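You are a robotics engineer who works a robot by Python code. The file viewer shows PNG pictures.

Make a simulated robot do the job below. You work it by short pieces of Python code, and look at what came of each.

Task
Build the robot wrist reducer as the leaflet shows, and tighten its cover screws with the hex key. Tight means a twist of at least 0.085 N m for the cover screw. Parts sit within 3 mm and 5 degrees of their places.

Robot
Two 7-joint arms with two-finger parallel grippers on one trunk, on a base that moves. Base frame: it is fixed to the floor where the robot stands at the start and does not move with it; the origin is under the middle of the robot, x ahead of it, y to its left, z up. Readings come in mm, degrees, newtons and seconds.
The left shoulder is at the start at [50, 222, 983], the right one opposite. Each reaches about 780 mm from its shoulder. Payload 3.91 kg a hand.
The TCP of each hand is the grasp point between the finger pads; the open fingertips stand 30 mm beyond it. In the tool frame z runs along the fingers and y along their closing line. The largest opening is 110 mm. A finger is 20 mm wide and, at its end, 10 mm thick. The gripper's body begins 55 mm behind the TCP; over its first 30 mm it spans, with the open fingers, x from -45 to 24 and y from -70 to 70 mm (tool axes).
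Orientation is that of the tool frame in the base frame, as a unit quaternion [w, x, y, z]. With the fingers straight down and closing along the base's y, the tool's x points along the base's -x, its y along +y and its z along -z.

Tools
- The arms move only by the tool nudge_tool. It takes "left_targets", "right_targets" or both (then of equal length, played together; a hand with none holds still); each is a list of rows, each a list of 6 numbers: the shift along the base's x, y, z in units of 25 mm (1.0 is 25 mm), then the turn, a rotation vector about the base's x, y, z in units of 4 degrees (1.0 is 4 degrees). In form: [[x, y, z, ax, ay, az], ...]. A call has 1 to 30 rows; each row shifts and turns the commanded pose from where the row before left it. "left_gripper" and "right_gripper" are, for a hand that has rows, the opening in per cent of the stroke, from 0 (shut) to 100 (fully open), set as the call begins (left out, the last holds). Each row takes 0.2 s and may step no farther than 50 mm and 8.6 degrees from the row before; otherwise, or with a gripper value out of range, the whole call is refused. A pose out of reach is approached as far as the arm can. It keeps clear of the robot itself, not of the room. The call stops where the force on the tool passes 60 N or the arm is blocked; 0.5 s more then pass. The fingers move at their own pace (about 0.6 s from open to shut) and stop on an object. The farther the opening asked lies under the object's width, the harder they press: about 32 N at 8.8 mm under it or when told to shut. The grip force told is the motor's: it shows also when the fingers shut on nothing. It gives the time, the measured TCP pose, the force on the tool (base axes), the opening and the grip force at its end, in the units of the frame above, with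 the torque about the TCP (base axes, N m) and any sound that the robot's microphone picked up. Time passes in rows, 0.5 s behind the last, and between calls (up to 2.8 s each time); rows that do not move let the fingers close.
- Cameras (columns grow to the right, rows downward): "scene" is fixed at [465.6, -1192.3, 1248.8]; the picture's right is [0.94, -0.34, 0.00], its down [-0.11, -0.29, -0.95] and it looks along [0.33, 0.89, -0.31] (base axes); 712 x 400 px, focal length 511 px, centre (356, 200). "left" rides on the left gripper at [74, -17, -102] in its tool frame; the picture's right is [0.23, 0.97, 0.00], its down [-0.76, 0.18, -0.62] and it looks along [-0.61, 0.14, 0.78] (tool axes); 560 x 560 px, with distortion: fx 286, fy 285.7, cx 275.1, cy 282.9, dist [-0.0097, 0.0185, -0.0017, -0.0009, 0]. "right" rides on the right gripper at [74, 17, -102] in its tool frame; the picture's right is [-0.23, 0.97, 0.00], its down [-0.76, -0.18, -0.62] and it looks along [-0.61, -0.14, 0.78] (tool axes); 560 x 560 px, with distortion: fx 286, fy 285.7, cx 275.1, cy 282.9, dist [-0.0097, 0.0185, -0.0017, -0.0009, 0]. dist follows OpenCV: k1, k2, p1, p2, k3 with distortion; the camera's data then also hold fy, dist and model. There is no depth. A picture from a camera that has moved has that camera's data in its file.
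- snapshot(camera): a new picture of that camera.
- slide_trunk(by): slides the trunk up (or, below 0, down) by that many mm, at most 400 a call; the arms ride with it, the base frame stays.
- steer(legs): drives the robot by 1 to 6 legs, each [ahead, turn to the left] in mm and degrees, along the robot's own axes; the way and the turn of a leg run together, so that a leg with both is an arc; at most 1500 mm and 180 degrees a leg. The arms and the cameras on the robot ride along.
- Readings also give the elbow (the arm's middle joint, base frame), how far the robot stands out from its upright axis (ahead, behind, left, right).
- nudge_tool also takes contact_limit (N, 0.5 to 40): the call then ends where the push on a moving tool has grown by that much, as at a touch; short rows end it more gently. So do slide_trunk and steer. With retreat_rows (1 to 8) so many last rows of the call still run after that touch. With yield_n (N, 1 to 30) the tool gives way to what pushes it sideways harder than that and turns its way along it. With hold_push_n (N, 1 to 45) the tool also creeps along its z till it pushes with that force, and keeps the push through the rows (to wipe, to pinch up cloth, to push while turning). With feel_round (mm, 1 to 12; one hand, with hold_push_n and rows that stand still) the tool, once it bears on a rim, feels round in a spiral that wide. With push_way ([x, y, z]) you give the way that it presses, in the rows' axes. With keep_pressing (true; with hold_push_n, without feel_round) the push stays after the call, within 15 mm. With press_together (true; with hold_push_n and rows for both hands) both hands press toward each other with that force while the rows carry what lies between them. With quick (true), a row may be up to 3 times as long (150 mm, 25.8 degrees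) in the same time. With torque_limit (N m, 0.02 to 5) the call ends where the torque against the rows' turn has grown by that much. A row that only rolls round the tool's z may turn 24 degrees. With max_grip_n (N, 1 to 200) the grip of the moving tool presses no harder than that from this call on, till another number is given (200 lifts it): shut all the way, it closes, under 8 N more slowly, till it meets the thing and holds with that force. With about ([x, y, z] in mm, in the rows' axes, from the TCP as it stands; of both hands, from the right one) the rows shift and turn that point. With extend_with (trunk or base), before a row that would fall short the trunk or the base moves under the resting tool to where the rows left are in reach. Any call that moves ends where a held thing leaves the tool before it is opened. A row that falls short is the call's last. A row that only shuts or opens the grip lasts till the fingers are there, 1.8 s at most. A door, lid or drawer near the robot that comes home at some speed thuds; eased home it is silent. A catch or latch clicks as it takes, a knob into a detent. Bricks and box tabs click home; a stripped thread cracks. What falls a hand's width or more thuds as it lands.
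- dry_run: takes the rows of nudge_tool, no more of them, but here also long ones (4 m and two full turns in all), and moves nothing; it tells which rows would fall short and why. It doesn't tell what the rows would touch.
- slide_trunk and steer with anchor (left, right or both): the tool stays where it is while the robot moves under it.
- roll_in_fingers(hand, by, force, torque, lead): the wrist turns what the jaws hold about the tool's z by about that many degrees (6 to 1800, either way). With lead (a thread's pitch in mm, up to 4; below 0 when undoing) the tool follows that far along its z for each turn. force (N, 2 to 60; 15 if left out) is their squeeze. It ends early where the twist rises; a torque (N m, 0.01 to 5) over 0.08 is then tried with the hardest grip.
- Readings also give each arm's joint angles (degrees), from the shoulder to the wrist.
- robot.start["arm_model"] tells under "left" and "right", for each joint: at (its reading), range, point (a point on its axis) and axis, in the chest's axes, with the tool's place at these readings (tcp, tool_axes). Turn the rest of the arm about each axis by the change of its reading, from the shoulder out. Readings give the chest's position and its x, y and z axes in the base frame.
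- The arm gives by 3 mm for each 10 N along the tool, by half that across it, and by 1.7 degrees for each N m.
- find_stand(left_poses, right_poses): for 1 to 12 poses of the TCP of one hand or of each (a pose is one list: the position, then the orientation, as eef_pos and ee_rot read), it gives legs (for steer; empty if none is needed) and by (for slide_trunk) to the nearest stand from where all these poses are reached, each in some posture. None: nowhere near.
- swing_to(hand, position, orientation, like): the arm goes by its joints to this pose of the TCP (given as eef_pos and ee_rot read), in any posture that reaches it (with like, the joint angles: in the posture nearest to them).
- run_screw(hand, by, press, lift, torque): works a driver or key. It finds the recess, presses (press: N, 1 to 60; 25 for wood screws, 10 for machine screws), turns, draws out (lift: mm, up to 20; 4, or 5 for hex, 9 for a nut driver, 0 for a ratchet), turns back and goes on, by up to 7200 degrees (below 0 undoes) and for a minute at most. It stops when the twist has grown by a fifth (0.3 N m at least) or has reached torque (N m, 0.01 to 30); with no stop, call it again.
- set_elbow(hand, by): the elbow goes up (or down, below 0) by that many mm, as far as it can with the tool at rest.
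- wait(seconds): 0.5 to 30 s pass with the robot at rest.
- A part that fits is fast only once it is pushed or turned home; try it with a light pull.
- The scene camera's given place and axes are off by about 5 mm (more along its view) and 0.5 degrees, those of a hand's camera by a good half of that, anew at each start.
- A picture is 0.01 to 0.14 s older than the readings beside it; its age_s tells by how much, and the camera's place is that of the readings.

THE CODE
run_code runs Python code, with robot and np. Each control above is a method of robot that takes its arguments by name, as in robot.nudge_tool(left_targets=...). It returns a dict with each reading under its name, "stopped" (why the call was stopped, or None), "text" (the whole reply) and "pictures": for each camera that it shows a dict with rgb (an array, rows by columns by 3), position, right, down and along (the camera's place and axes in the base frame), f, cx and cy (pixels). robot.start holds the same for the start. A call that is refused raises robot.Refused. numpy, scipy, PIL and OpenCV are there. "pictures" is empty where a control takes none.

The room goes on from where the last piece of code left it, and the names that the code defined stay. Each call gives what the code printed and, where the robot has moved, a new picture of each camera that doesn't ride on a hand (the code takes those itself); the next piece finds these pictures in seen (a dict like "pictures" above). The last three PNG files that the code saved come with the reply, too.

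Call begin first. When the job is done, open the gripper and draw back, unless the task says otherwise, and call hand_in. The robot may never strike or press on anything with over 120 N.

Request:
begin()

```text
The code runs in /workdir/runs/start0.
clock: 0.0
left_eef_pos: [341.5, 14.7, 1181.8]
left_ee_rot: [0.001, 0.001, 1.0, 0.0]
left_force: [0.1, -0.6, -0.3]
left_ft_torque: [0.0, 0.02, -0.01]
left_grip_width: 109.9
left_grasp_force: 0.1
left_joint angles: [148.1, 5.9, -99.3, 59.7, -36.3, 115.2, -118.3]
left_elbow: [210.9, 234.1, 1233.5]
right_eef_pos: [353.3, -293.6, 1099.1]
right_ee_rot: [0.0, 0.0, 1.0, 0.0]
right_force: [-0.7, -0.2, -0.2]
right_ft_torque: [-0.02, 0.0, 0.01]
right_grip_width: 110.4
right_grasp_force: 0.1
right_joint angles: [-11.2, 136.5, 39.3, 91.5, -41.9, 105.0, -150.3]
right_elbow: [106.6, -416.4, 1198.1]
trunk travel left (down, up): [-225.0, 257.0]
robot x, y, heading: [-1.9, 4.0, -0.1]
stands out: [400.0, 293.0, 301.0, 492.0]
chest position: [0.1, -0.8, 981.6]
chest axes: [[1.0, 0.0, 0.0], [0.0, 1.0, 0.0], [0.0, 0.0, 1.0]]
at 0 s; pictures: scene
```

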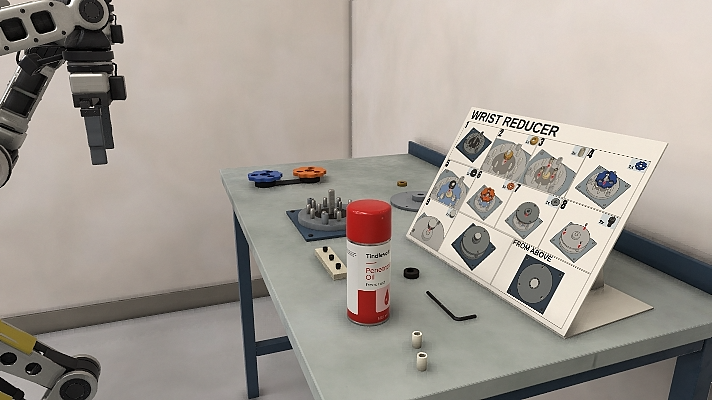

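```python
import numpy as np, cv2
from PIL import Image
print(robot.start.keys())
print(robot.start['arm_model'])
for c in ['left','right','scene']:
    r=robot.snapshot(camera=c)
    p=r['pictures'][c]
    print({k:v for k,v in p.items() if k!='rgb'})
    im=Image.fromarray(p['rgb'])
    if c=='scene': im=im.resize((1424,800),Image.LANCZOS)
    im.save(c+'.png')
print(r['text'])
```

```text
dict_keys(['stopped', 'text', 'clock', 'left_eef_pos', 'left_ee_rot', 'left_force', 'left_ft_torque', 'left_grip_width', 'left_grasp_force', 'left_joint angles', 'left_elbow', 'right_eef_pos', 'right_ee_rot', 'right_force', 'right_ft_torque', 'right_grip_width', 'right_grasp_force', 'right_joint angles', 'right_elbow', 'trunk travel left (down, up)', 'robot x, y, heading', 'stands out', 'chest position', 'chest axes', 'pictures', 'arm_model'])
{'left': {'at': [148.1, 5.85, -99.29, 59.73, -36.29, 115.16, -118.32], 'range': [[-66.0, 170.0], [-23.0, 147.0], [-147.0, 147.0], [2.0, 144.0], [-164.0, 164.0], [-115.0, 115.0], [-172.0, 172.0]], 'point': [[50.0, 157.8, 0.0], [50.0, 222.2, 0.0], [96.9, 231.3, 75.4], [210.2, 233.0, 251.3], [257.0, 171.2, 305.2], [341.0, 15.2, 388.6], [341.1, 15.2, 333.6]], 'axis': [[0.0, -1.0, 0.0], [-0.849, 0.0, 0.5284], [-0.5257, -0.102, -0.8445], [0.8291, 0.1606, -0.5355], [-0.4292, 0.7965, -0.4258], [0.8803, 0.4744, 0.0001], [-0.0004, 0.0006, 1.0]], 'slides': [False, False, False, False, False, False, False], 'tcp': [341.1, 15.1, 198.6], 'tool_axes': [[-1.0, -0.0001, -0.0004], [-0.0001, 1.0, -0.0006], [0.0004, -0.0006, -1.0]]}, 'right': {'at': [-11.18, 136.49, 39.32, 91.54, -41.91, 104.98, -150.34], 'range': [[-66.0, 170.0], [-23.0, 147.0], [-147.0, 147.0], [2.0, 144.0], [-164.0, 164.0], [-115.0, 115.0], [-172.0, 172.0]], 'point': [[50.0, -157.8, 0.0], [50.0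, -222.2, 0.0], [62.6, -283.7, 63.5], [108.7, -418.0, 217.3], [189.4, -387.4, 255.5], [353.8, -293.8, 306.2], [353.8, -293.8, 251.2]], 'axis': [[0.0, -1.0, 0.0], [-0.981, 0.0, 0.194], [0.1407, -0.6885, 0.7114], [-0.5183, 0.5611, 0.6454], [0.8395, 0.4779, 0.2587], [-0.4948, 0.869, 0.0003], [0.0, 0.0003, -1.0]], 'slides': [False, False, False, False, False, False, False], 'tcp': [353.8, -293.8, 116.2], 'tool_axes': [[-1.0, 0.0, 0.0], [0.0, 1.0, 0.0003], [0.0, 0.0003, -1.0]]}}
{'position': array([ 265.5,   -1.5, 1285.6]), 'right': array([-0.2276,  0.9737, -0.0025]), 'down': array([0.7618, 0.1797, 0.6223]), 'along': array([ 0.6064,  0.1398, -0.7828]), 'f': 286.0, 'cx': 275.1, 'cy': 282.9, 'fy': 285.7, 'dist': array([-0.0097,  0.0185, -0.0017, -0.0009,  0.    ]), 'model': 'radial', 'age_s': 0.02}
{'position': array([ 280.1, -278. , 1202.5]), 'right': array([0.2272, 0.9739, 0.0011]), 'down': array([ 0.7611, -0.1782,  0.6236]), 'along': array([ 0.6075, -0.1408, -0.7817]), 'f': 286.0, 'cx': 275.1, 'cy': 282.9, 'fy': 285.7, 'dist': array([-0.0097,  0.0185, -0.0017, -0.0009,  0.    ]), 'model': 'radial', 'age_s': 0.04}
{'position': array([  465.6, -1192.3,  1248.8]), 'right': array([ 0.9397, -0.3421,  0.    ]), 'down': array([-0.1054, -0.2896, -0.9513]), 'along': array([ 0.3254,  0.8939, -0.3082]), 'f': 511.3, 'cx': 356.0, 'cy': 200.0, 'age_s': 0.094}
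taken
at 0 s; pictures: left.png, right.png, scene.png
```

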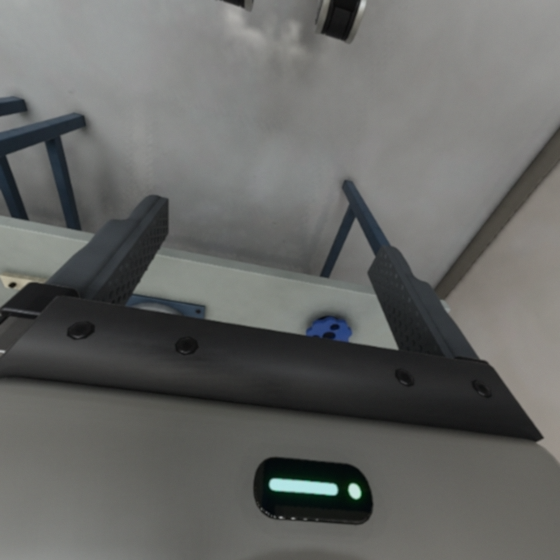

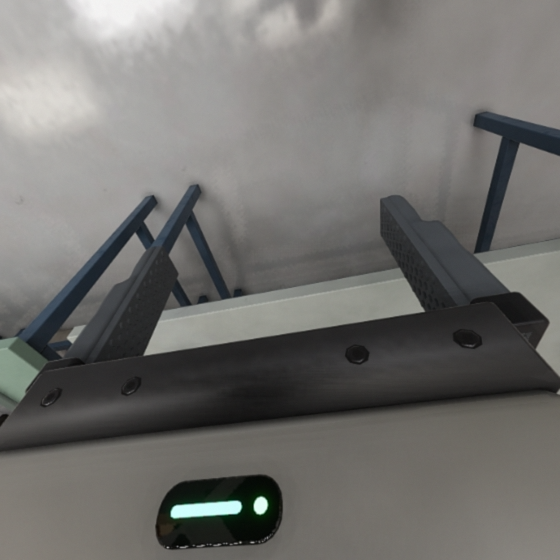

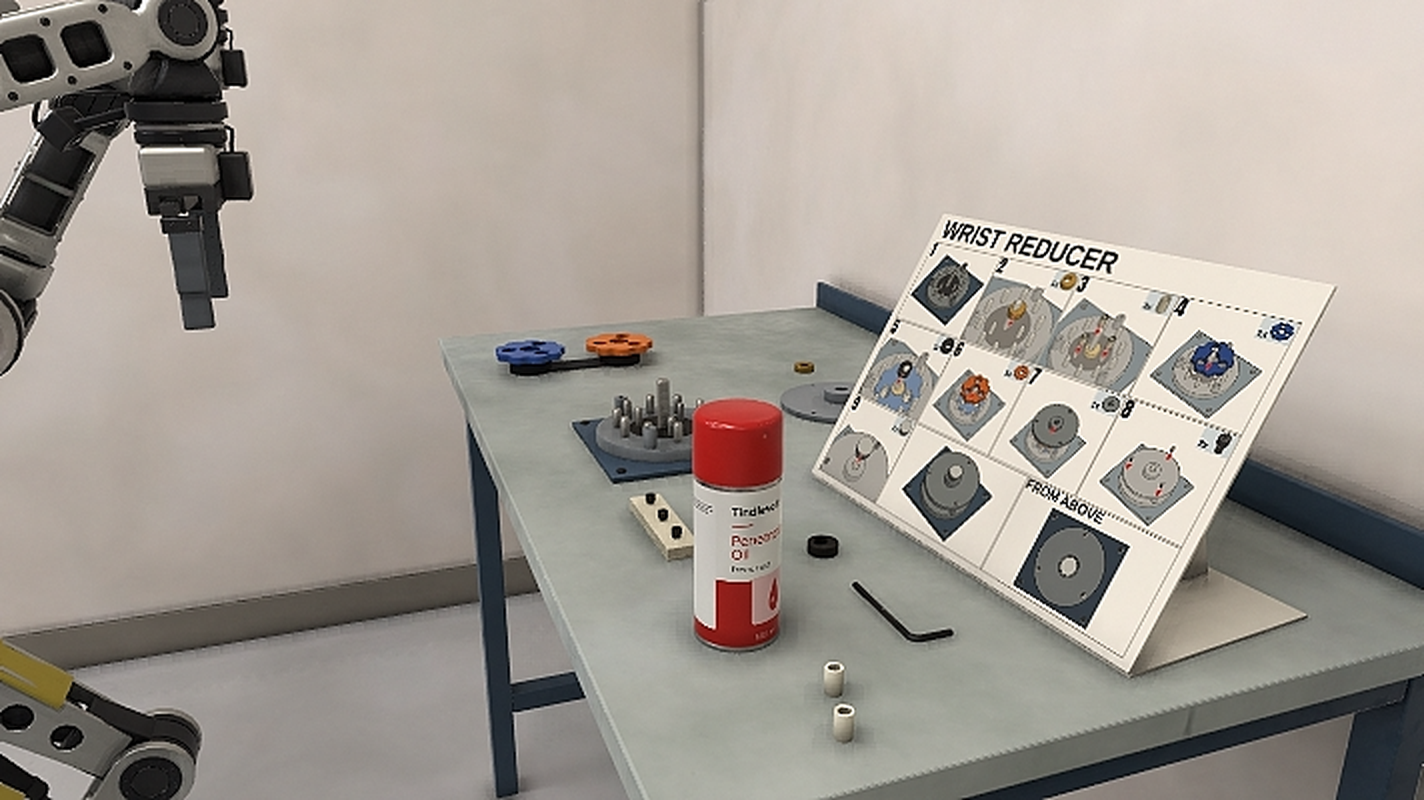

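```python
from scipy.spatial.transform import Rotation as R
import math, json
def q2R(q): return R.from_quat([q[1],q[2],q[3],q[0]])
def R2q(r):
    q=r.as_quat(); return [float(q[3]),float(q[0]),float(q[1]),float(q[2])]
def ray(p,u,v):
    if 'dist' in p:
        K=np.array([[p['f'],0,p['cx']],[0,p['fy'],p['cy']],[0,0,1]])
        x,y=cv2.undistortPoints(np.array([[[u,v]]],float),K,np.array(p['dist']))[0,0]
    else:
        x=(u-p['cx'])/p['f']; y=(v-p['cy'])/p['f']
    d=np.array(p['along'])+x*np.array(p['right'])+y*np.array(p['down'])
    return np.array(p['position'],float), d/np.linalg.norm(d)
def onz(p,u,v,z):
    o,d=ray(p,u,v); return o+d*(z-o[2])/d[2]
def tri(obs):
    A=np.zeros((3,3)); b=np.zeros(3); rs=[]
    for p,u,v in obs:
        o,d=ray(p,u,v); M=np.eye(3)-np.outer(d,d); A+=M; b+=M@o; rs.append((o,M))
    X=np.linalg.solve(A,b)
    return X,[round(float(np.linalg.norm(M@(X-o))),2) for o,M in rs]
def proj(p,X):
    X=np.atleast_2d(np.array(X,float))-np.array(p['position'])
    c=np.stack([X@np.array(p['right']),X@np.array(p['down']),X@np.array(p['along'])],1)
    x=c[:,0]/c[:,2]; y=c[:,1]/c[:,2]
    if 'dist' in p:
        k1,k2,p1,p2,k3=p['dist']; r2=x*x+y*y; s=1+k1*r2+k2*r2*r2+k3*r2**3
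        xd=x*s+2*p1*x*y+p2*(r2+2*x*x); yd=y*s+p1*(r2+2*y*y)+2*p2*x*y
        return np.stack([p['f']*xd+p['cx'],p['fy']*yd+p['cy']],1)
    return np.stack([p['f']*x+p['cx'],p['f']*y+p['cy']],1)
def snap(c): return robot.snapshot(camera=c)['pictures'][c]
S0=snap('scene'); L0=snap('left'); R0=snap('right')
np.set_printoptions(precision=1,suppress=True,linewidth=150)
print(tri([(S0,265,175),(L0,329,327)]))
print(tri([(S0,286,211),(L0,206,306)]))
print(tri([(S0,220,170),(L0,432,300)]))
```

```text
(array([697.9, 219.2, 861.4]), [8.35, 8.35])
(array([702.2, -50.1, 845.9]), [1.6, 1.6])
(array([590.6, 414.6, 838.9]), [7.84, 7.84])
at 0 s; pictures: none, as the robot has not moved
```

```python
for n,(u,v,z) in dict(corner_fl=(220,170,840),near=(317,398,840),farback=(408,154,840),base=(328,225,850),blue=(265,176,865),orange=(310,172,865),brass=(402,185,840),cover=(412,202,845),rack=(333,263,850),can=(369,318,840),cantop=(369,206,1000),black=(411,275,840),key1=(427,292,840),key2=(456,319,840),key3=(476,316,840),sl1=(417,346,840),sl2=(422,369,840),leafL=(406,237,840),leafR=(565,337,840),leafback=(653,308,840),right=(712,324,840),rn=(470,398,840)).items():
    print(n,onz(S0,u,v,z))
im=Image.fromarray(S0['rgb']).crop((390,95,680,345)).resize((1450,1250),Image.BICUBIC); im.save('a.png')
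```

```text
corner_fl [597.8 430.5 840. ]
near [ 594.2 -704.2  840. ]
farback [1256.1  433.2  840. ]
base [ 767.8 -182.2  850. ]
blue [703.1 217.9 865. ]
orange [835.2 217.2 865. ]
brass [1068.    78.9  840. ]
cover [1019.6  -85.1  845. ]
rack [ 718.8 -373.3  850. ]
can [ 717.3 -558.4  840. ]
cantop [ 736.8 -505.3 1000. ]
black [ 840.9 -448.5  840. ]
key1 [ 838.2 -514.9  840. ]
key2 [ 839.7 -606.   840. ]
key3 [ 872.8 -608.8  840. ]
sl1 [ 752.8 -649.2  840. ]
sl2 [ 736.  -697.2  840. ]
leafL [ 909.8 -282.1  840. ]
leafR [ 960.2 -701.2  840. ]
leafback [1147.3 -683.2  840. ]
right [1189.4 -748.2  840. ]
rn [ 764.1 -766.   840. ]
at 0 s; pictures: a.png
```

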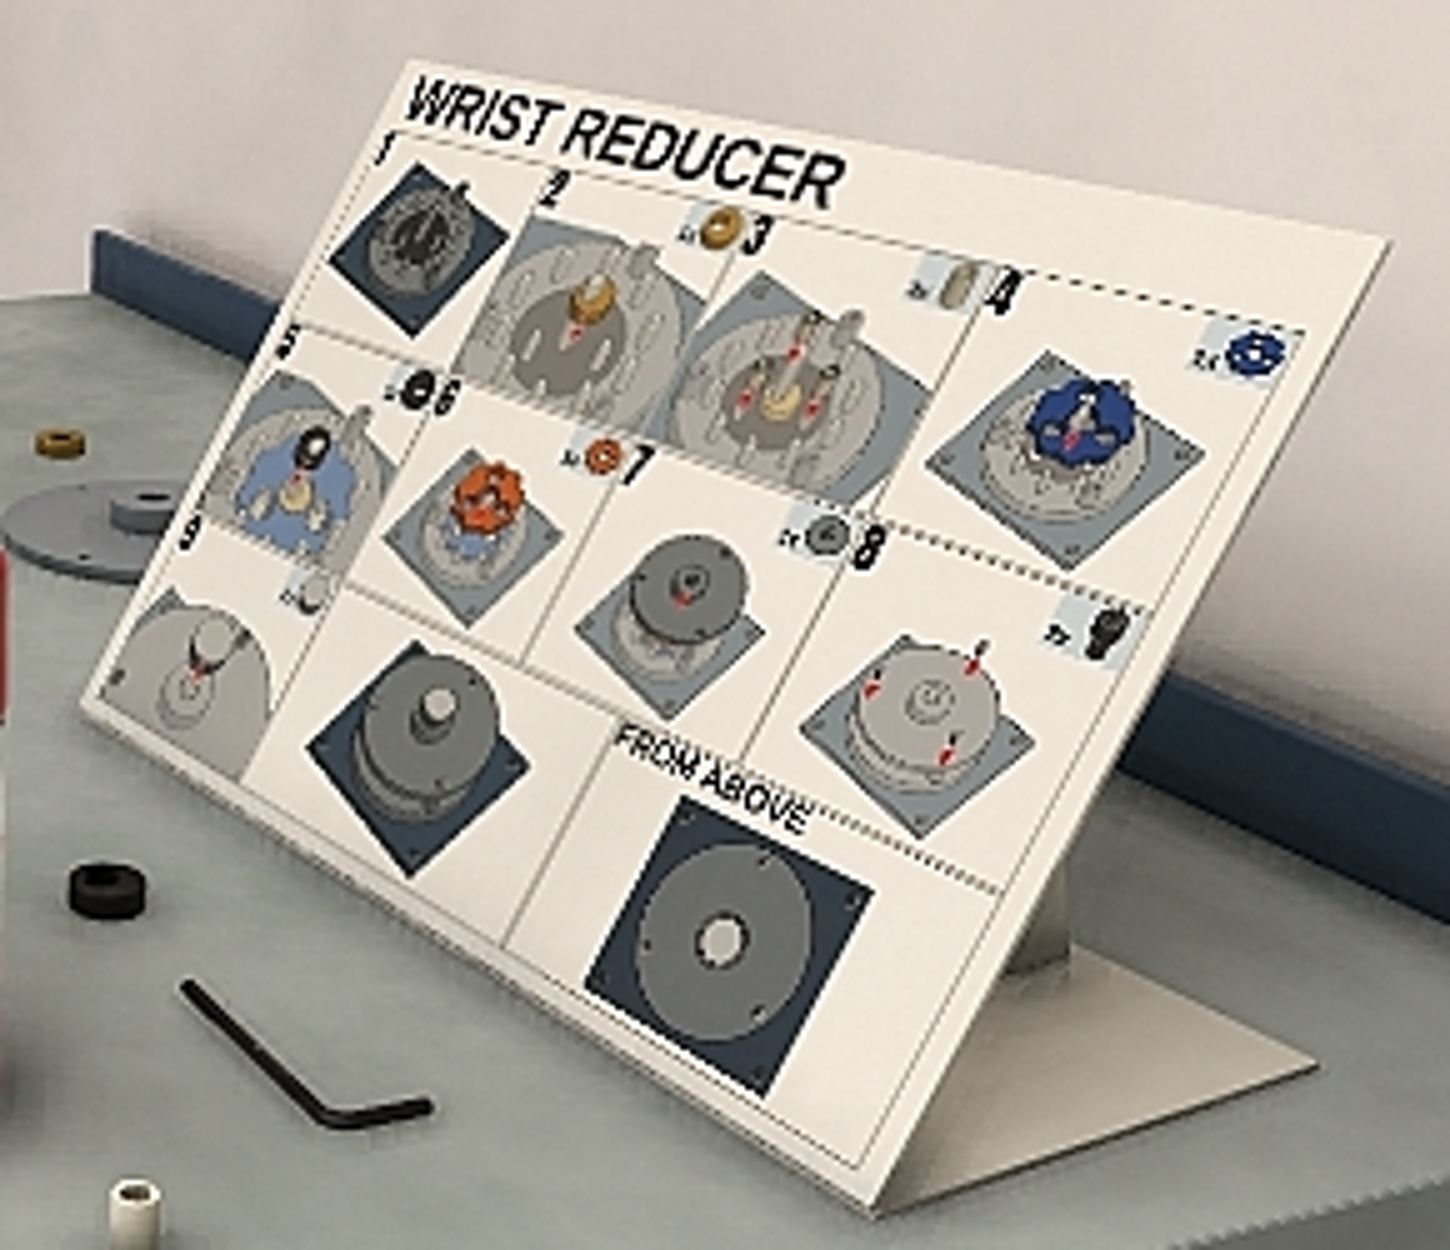

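```python
ST={}
def upd(r):
    global ST
    ST=dict(r); return r
upd(robot.start)
def pos(h): return np.array(ST[h+'_eef_pos'],float)
def rot(h): return q2R(ST[h+'_ee_rot'])
def down(yaw=0,tilt=0):
    # fingers down; yaw about base z (0: camera on robot side); tilt: about tool y
    return R.from_euler('z',yaw,degrees=True)*q2R([0,0,1,0])*R.from_euler('y',tilt,degrees=True)
def mkrows(p0,r0,p1,r1,step=40,astep=8,nmin=1):
    dp=np.array(p1,float)-p0; rv=(r1*r0.inv()).as_rotvec(degrees=True)
    n=max(nmin,int(np.ceil(np.linalg.norm(dp)/step)),int(np.ceil(np.linalg.norm(rv)/astep)))
    return [list(map(float,np.r_[dp/n/25,rv/n/4])) for i in range(n)]
def rep(h):
    r=ST
    e=(rot(h)*q2R([0,0,1,0]).inv()).as_euler('ZYX',degrees=True)
    print(f"{h} t={r['clock']} pos={pos(h)} ypr={e} F={r[h+'_force']} T={r[h+'_ft_torque']} w={r[h+'_grip_width']} g={r[h+'_grasp_force']} stop={r['stopped']}")
def nud(h,rows,grip=None,**kw):
    a={h+'_targets':rows}
    if grip is not None: a[h+'_gripper']=float(grip)
    a.update(kw)
    return upd(robot.nudge_tool(**a))
def move(h,p=None,r=None,grip=None,step=40,astep=8,quiet=False,**kw):
    p=pos(h) if p is None else np.array(p,float); r=rot(h) if r is None else r
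    rows=mkrows(pos(h),rot(h),p,r,step,astep)
    for i in range(0,len(rows),30):
        res=nud(h,rows[i:i+30],grip,**kw)
        if res['stopped']: break
    if not quiet: rep(h)
    return res
def dry(h,p,r):
    rows=mkrows(pos(h),rot(h),p,r,100,20)
    return robot.dry_run(**{h+'_targets':rows})['text']
print(onz(L0,340,15,80), onz(S0,75,385,450))
print(dry('right',[450,-330,1150],down(0,-30)))
print(dry('right',[450,-330,1150],down(179,0)))
print(dry('right',[450,-330,1150],down(-179,0)))
print(dry('left',[450,100,1180],down(179,0)))
print(dry('left',[450,100,1180],down(-179,0)))
print((down(0,-30)).as_matrix().round(2))
print(robot.find_stand(left_poses=[[1068,79,860]+R2q(down(0))]))
```

```text
[131.2 169.4  80. ] [185.    4.1 450. ]
every row is in reach
right hand would fall short: row 2, 3, 4, 5, 6, 7, 8, 9 (row 2: joint 6, 7 at its end (1 is at the shoulder); short by 8.0 mm and 12.0 degrees; another posture of the arm reaches the last pose; with extend_with the robot looks for a place from which the rows are in reach)
right hand would fall short: row 9 (row 9: joint 2, 6 at its end (1 is at the shoulder); short by 12.0 mm and 16.0 degrees; another posture of the arm reaches the last pose; with extend_with the robot looks for a place from which the rows are in reach)
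every row is in reach
left hand would fall short: row 3, 4, 5, 6, 7, 8, 9 (row 3: joint 6, 7 at its end (1 is at the shoulder); short by 11.0 mm and 12.0 degrees; another posture of the arm reaches the last pose; with extend_with the robot looks for a place from which the rows are in reach)
[[-0.9  0.   0.5]
 [ 0.   1.   0. ]
 [-0.5  0.  -0.9]]
{'stopped': None, 'text': 'legs: [[375.0, 0.0], [0.0, -60.0]]\nby: 0.0', 'legs': [[375.0, 0.0], [0.0, -60.0]], 'by': 0.0, 'pictures': {}}
at 0 s; pictures: scene
```

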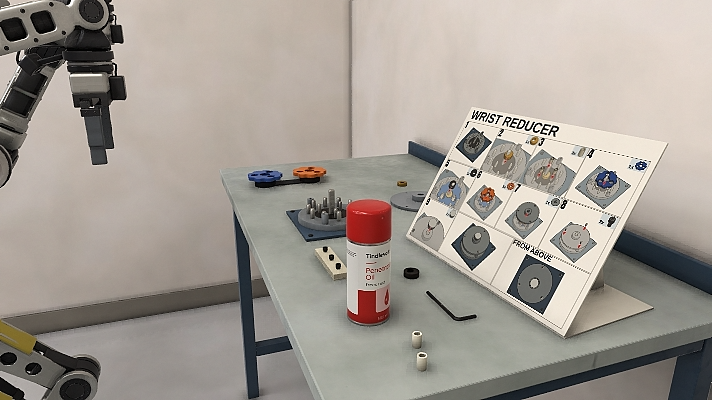

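```python
def save(p,name,flip=False,scale=2,crop=None):
    im=Image.fromarray(p['rgb'])
    if crop: im=im.crop(crop)
    im=im.resize((int(im.width*scale),int(im.height*scale)),Image.BICUBIC)
    if flip: im=im.rotate(180)
    im.save(name+'.png')
move('right',[560,-330,1200],down(0,-35))
move('left',[560,60,1200],down(0,-35))
L1=snap('left'); R1=snap('right')
save(L1,'a'); save(R1,'b')
print(ST['text'])
```

```text
right t=2.4 pos=[ 560.7 -331.4 1198.1] ypr=[ -0.2 -35.   -0.2] F=[0.5, 0.8, 0.1] T=[0.0, -0.02, -0.02] w=110.4 g=0.1 stop=None
left t=4.1 pos=[ 561.8   60.4 1196.9] ypr=[  0.1 -34.8  -0. ] F=[-0.1, 0.7, -0.9] T=[0.01, 0.01, 0.0] w=109.9 g=0.0 stop=None
clock: 4.1
left_eef_pos: [561.8, 60.4, 1196.9]
left_ee_rot: [0.299, -0.001, 0.954, 0.0]
left_force: [-0.1, 0.7, -0.9]
left_ft_torque: [0.01, 0.01, 0.0]
left_grip_width: 109.9
left_grasp_force: 0.0
left_joint angles: [138.2, 0.4, -108.1, 36.0, -67.6, 90.6, -146.3]
left_elbow: [250.1, 205.0, 1200.5]
right_eef_pos: [560.5, -330.9, 1198.5]
right_ee_rot: [0.302, 0.001, 0.953, -0.002]
right_force: [-0.4, -0.8, 0.4]
right_ft_torque: [0.0, -0.01, 0.0]
right_grip_width: 110.4
right_grasp_force: 0.0
right_joint angles: [-46.3, 146.6, 87.4, 45.0, -86.7, 96.7, -168.3]
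right_elbow: [236.9, -368.0, 1163.2]
left joints allow a turn about the tool's z of: [20.0, -320.0]
trunk travel left (down, up): [-225.0, 257.0]
robot x, y, heading: [-1.9, 4.0, -0.1]
stands out: [586.0, 293.0, 293.0, 426.0]
chest position: [-0.3, 0.3, 983.9]
chest axes: [[1.0, 0.0, 0.0003], [0.0, 1.0, -0.0003], [-0.0003, 0.0003, 1.0]]
at 4 s; pictures: scene, a.png, b.png
```

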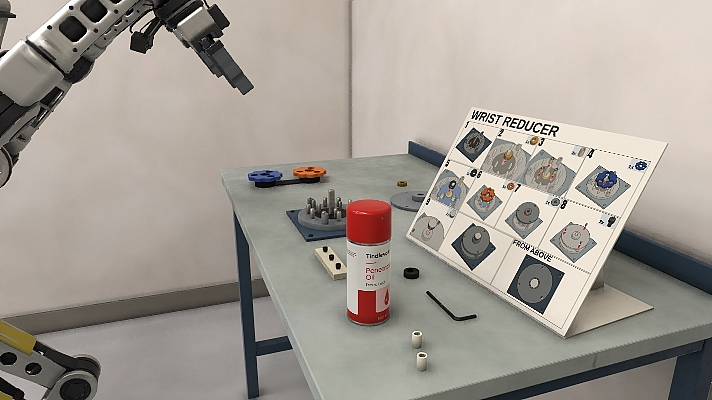

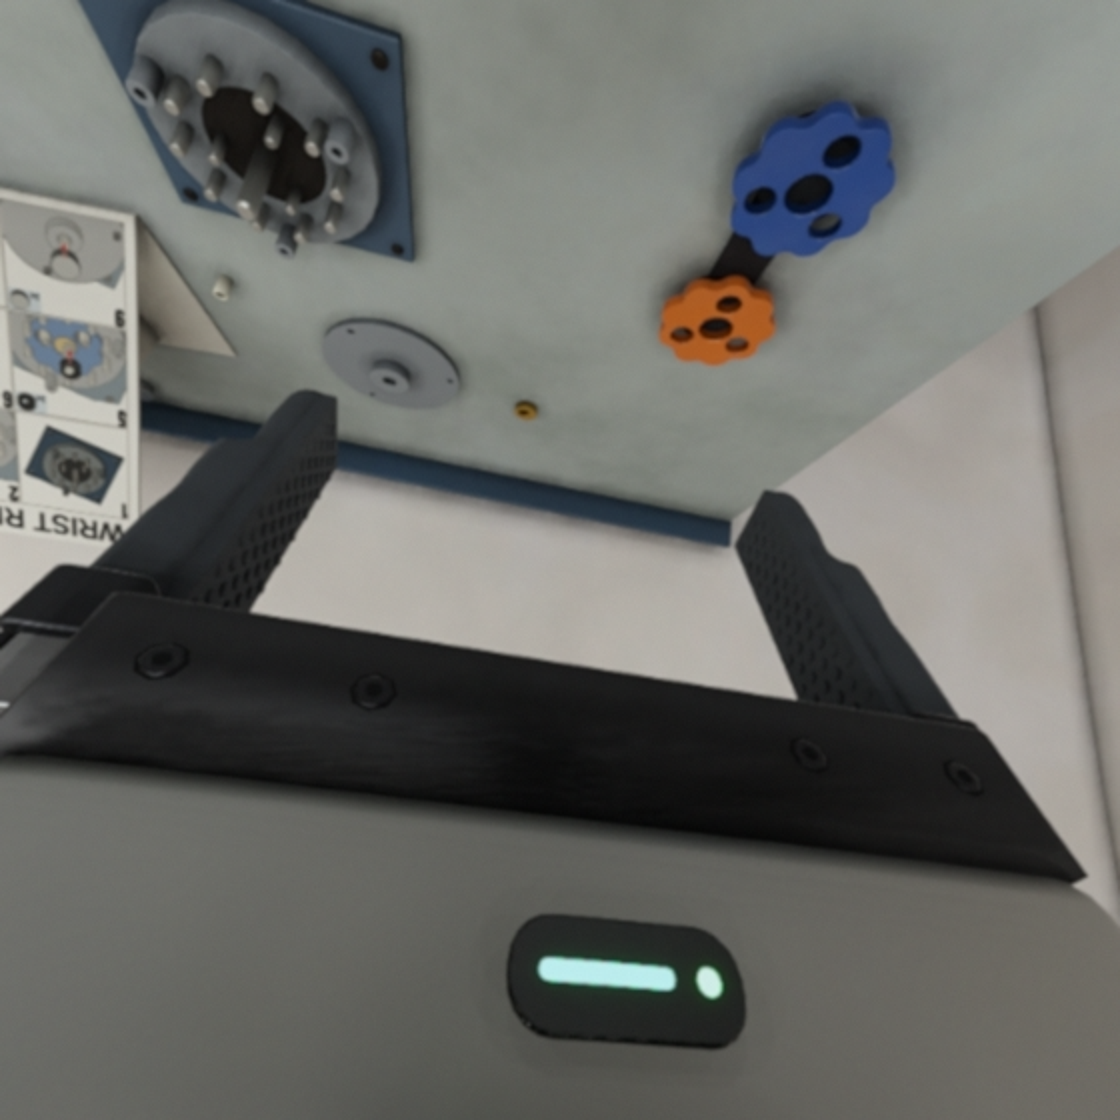

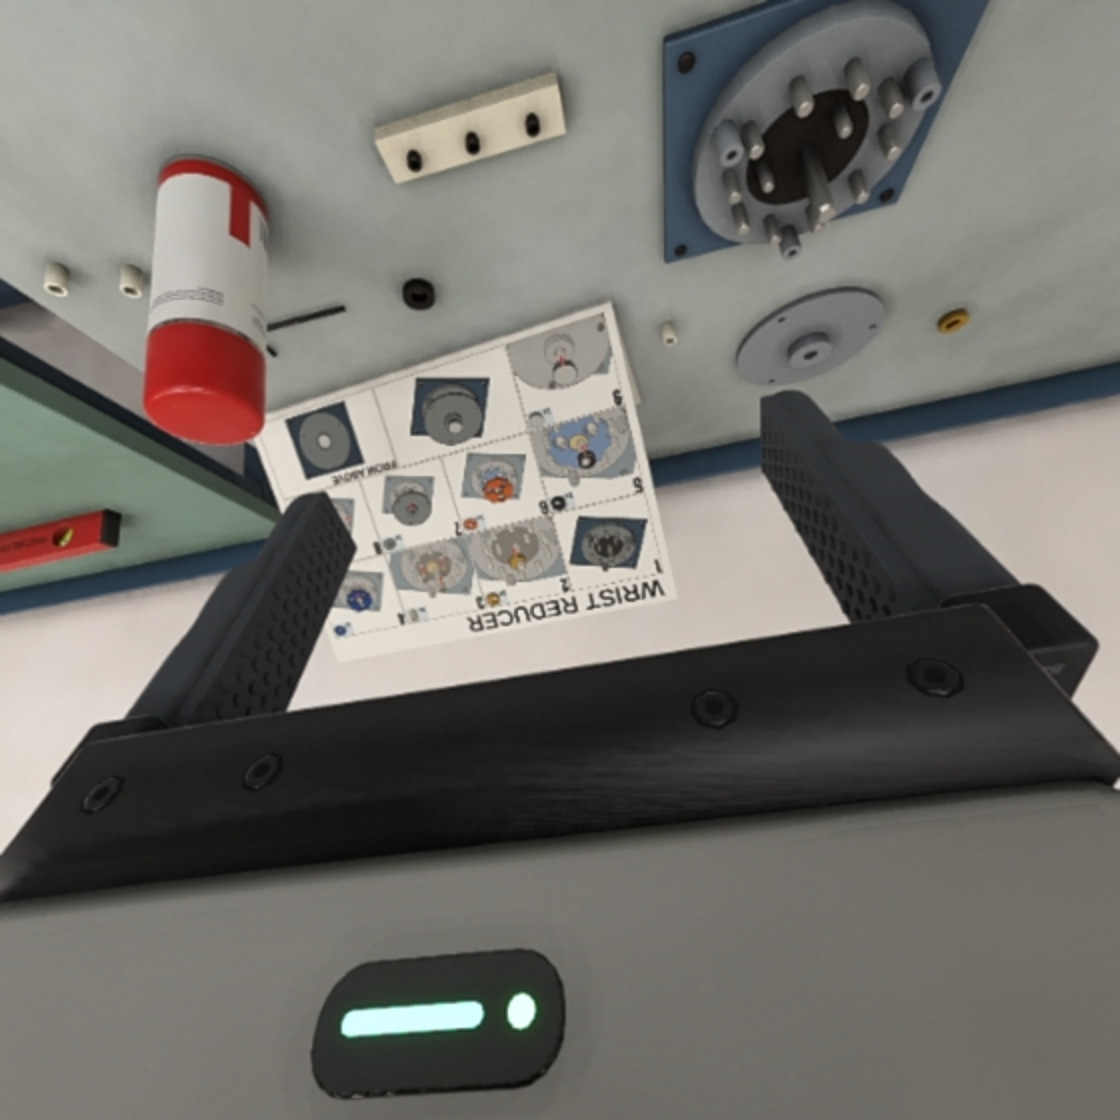

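```python
for n,(a,b,c) in dict(shaft=((248,210),(822,212),(331,190)),cover=((389,380),(811,355),None),brass=((525,411),(953,322),(402,182)),sl3=((221,293),(669,339),None),corner=((413,259),(908,203),None),b2=((380,59),None,(293,213)),post=((142,93),(730,143),None),leafL=((136,213),(610,303),(406,237))).items():
    o=[]
    if a:o.append((L1,a[0]/2,a[1]/2))
    if b:o.append((R1,b[0]/2,b[1]/2))
    if c:o.append((S0,*c))
    print(n,tri(o))
print(tri([(R1,56/2,287/2),(S0,422,355)]),tri([(R1,131/2,290/2),(S0,417,333)]),tri([(R1,419/2,296/2),(S0,411,270)]))
print('leaf top L',tri([(R1,677/2,599/2),(S0,472,107)]),'leaf top R',tri([(R1,338/2,661/2),(S0,668,143)]))
print('can top',tri([(R1,205/2,400/2),(S0,369,205)]))
print('hidden',onz(L1,74,195,850))
print('blue',tri([(L1,808/2,192/2),(S0,265,174)]),tri([(L1,716/2,327/2),(S0,310,170)]))
```

```text
shaft (array([ 786.6, -146.6,  918.6]), [0.88, 0.98, 0.39])
cover (array([1037.7,  -82.2,  869. ]), [0.08, 0.08])
brass (array([1067.6,   80.5,  849.8]), [2.0, 2.59, 1.49])
sl3 (array([ 960.6, -239.7,  862.9]), [0.52, 0.52])
corner (array([855.8, -48.7, 863.8]), [1.79, 1.79])
b2 (array([716.7, -66.3, 846. ]), [0.29, 0.29])
post (array([ 747.9, -205.3,  886.4]), [3.66, 3.66])
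leafL (array([ 904.4, -294.3,  846.4]), [0.76, 1.79, 1.05])
(array([ 729.2, -705.5,  866.6]), [1.71, 1.71]) (array([ 745.9, -658.8,  866.9]), [1.28, 1.28]) (array([ 834.3, -458.7,  854.2]), [1.55, 1.55])
leaf top L (array([1053.3, -277.8, 1110.3]), [3.82, 3.82]) leaf top R (array([1094.8, -696.8, 1110.9]), [1.78, 1.78])
can top (array([ 712.9, -557. , 1016.1]), [5.36, 5.36])
hidden [1228.6 -429.7  850. ]
blue (array([703. , 220.3, 869.6]), [1.05, 1.05]) (array([836.1, 220.8, 869.8]), [0.34, 0.34])
at 4 s; pictures: none, as the robot has not moved
```

```python
r=upd(robot.steer(legs=[[250,0]]))
print(r['text'])
L2=snap('left'); R2=snap('right')
save(L2,'a',True); save(R2,'b',True)
```

```text
clock: 6.1
left_eef_pos: [812.3, 58.2, 1197.9]
left_ee_rot: [0.3, 0.001, 0.954, -0.002]
left_force: [0.4, 0.3, -1.0]
left_ft_torque: [0.01, 0.0, 0.01]
left_grip_width: 109.9
left_grasp_force: 0.1
left_joint angles: [138.3, 0.5, -108.1, 36.1, -67.6, 90.5, -146.2]
left_elbow: [504.1, 206.1, 1201.5]
right_eef_pos: [810.6, -333.2, 1198.3]
right_ee_rot: [0.302, 0.002, 0.953, -0.002]
right_force: [-0.4, -0.2, 0.2]
right_ft_torque: [-0.01, -0.01, 0.0]
right_grip_width: 110.4
right_grasp_force: 0.1
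right_joint angles: [-46.3, 146.6, 87.4, 45.0, -86.7, 96.7, -168.3]
right_elbow: [487.2, -372.5, 1160.9]
trunk travel left (down, up): [-225.0, 257.0]
robot x, y, heading: [253.3, -1.5, 0.1]
stands out: [586.0, 293.0, 293.0, 427.0]
chest position: [252.7, -0.5, 983.3]
chest axes: [[1.0, -0.0025, -0.0002], [0.0025, 1.0, 0.0], [0.0002, 0.0, 1.0]]
at 6 s; pictures: scene, a.png, b.png
```

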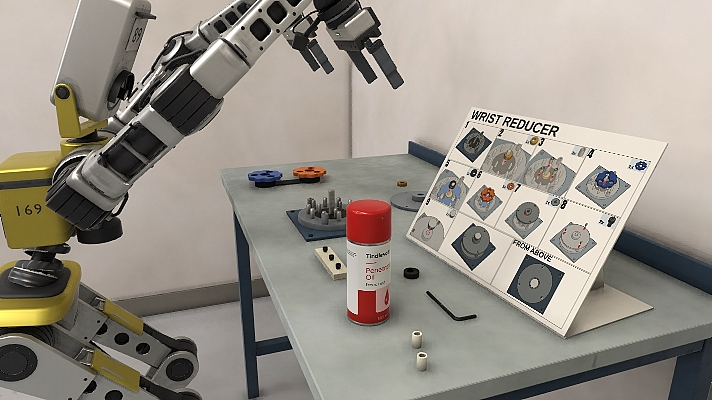

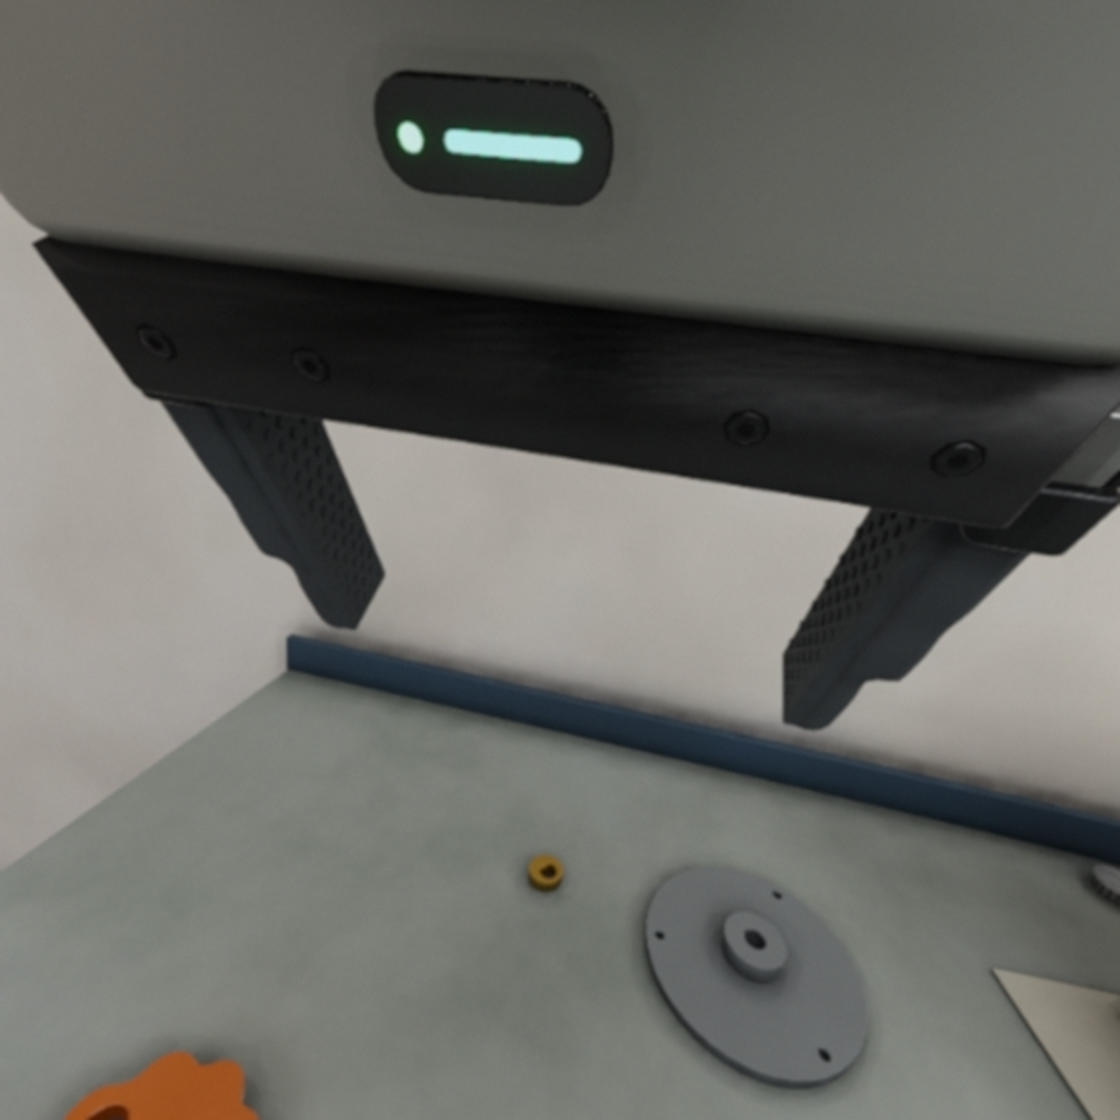

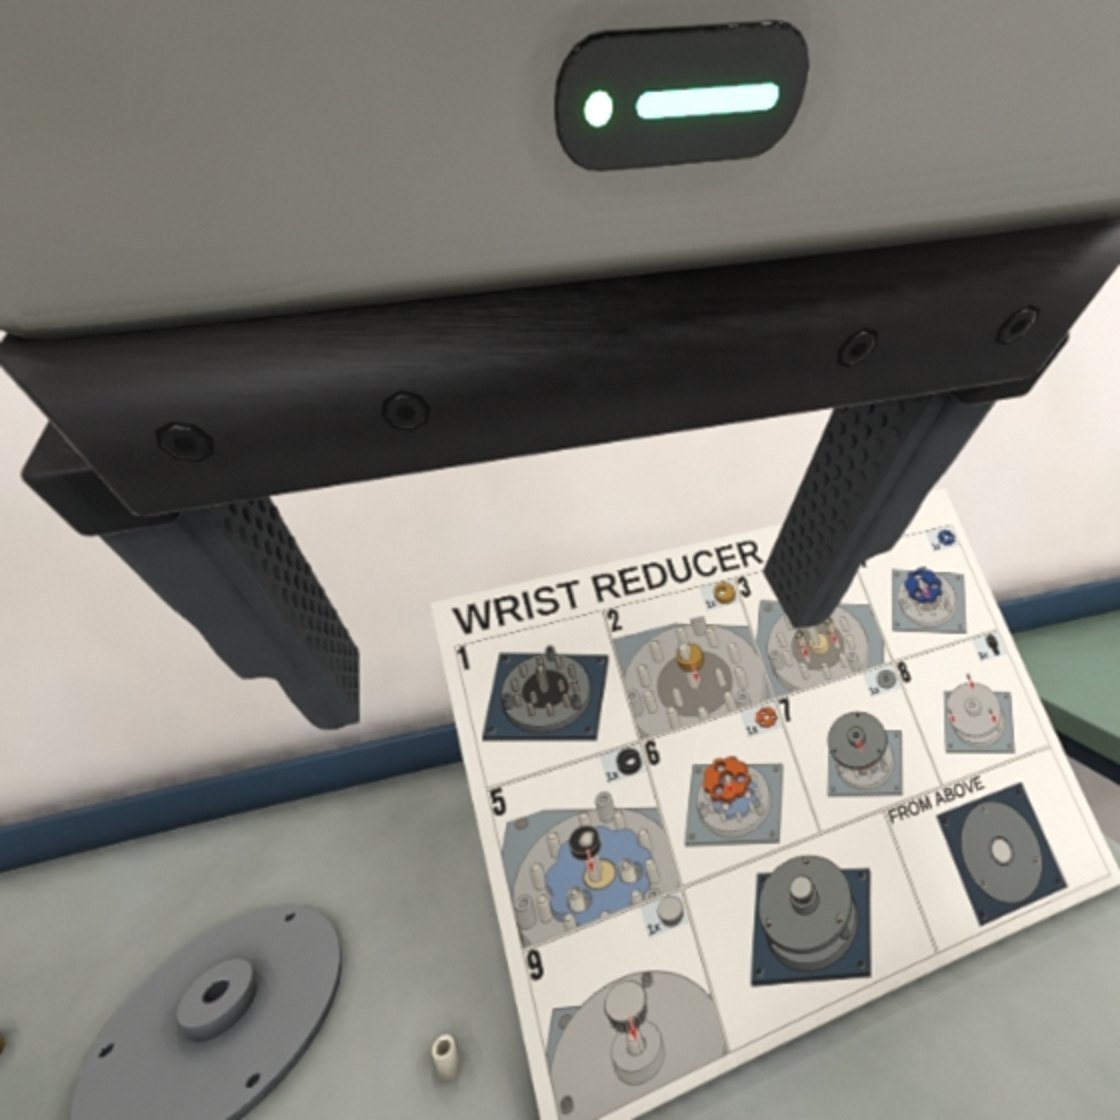

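```python
def rect(p,O,ex,ey,W,H,s):
    u,v=np.meshgrid(np.arange(int(W*s))/s,np.arange(int(H*s))/s)
    X=np.array(O,float)+u.reshape(-1,1)*np.array(ex)+v.reshape(-1,1)*np.array(ey)
    uv=proj(p,X).astype(np.float32).reshape(u.shape+(2,))
    return cv2.remap(p['rgb'],uv[...,0],uv[...,1],cv2.INTER_CUBIC)
TL=np.array([1053,-278,1110.]); BL=np.array([904,-294,846.]); 
ey=(BL-TL); ey/=np.linalg.norm(ey); ex=np.array([0.115,-0.993,0]); ex-=ey*(ex@ey); ex/=np.linalg.norm(ex)
LP=[]
for y in [-340,-450]:
    move('right',[950+0.12*(-294-y),y,1090],down(7,-40))
    LP.append(snap('right'))
Image.fromarray(rect(LP[0],TL+20*ey,ex,ey,220,220,6)).save('a.png')
Image.fromarray(rect(LP[1],TL+20*ey+100*ex,ex,ey,220,220,6)).save('b.png')
```

```text
right t=6.8 pos=[ 824.7 -336.1 1185.9] ypr=[  0.6 -35.5  -0.4] F=[0.1, 0.5, -0.4] T=[-0.01, -0.04, -0.01] w=110.4 g=0.0 stop=None
right t=7.4 pos=[ 835.2 -342.6 1178.8] ypr=[  0.9 -36.1  -0.2] F=[0.3, 0.5, 0.9] T=[-0.02, -0.01, 0.0] w=110.4 g=0.0 stop=None
at 7 s; pictures: scene, a.png, b.png
```

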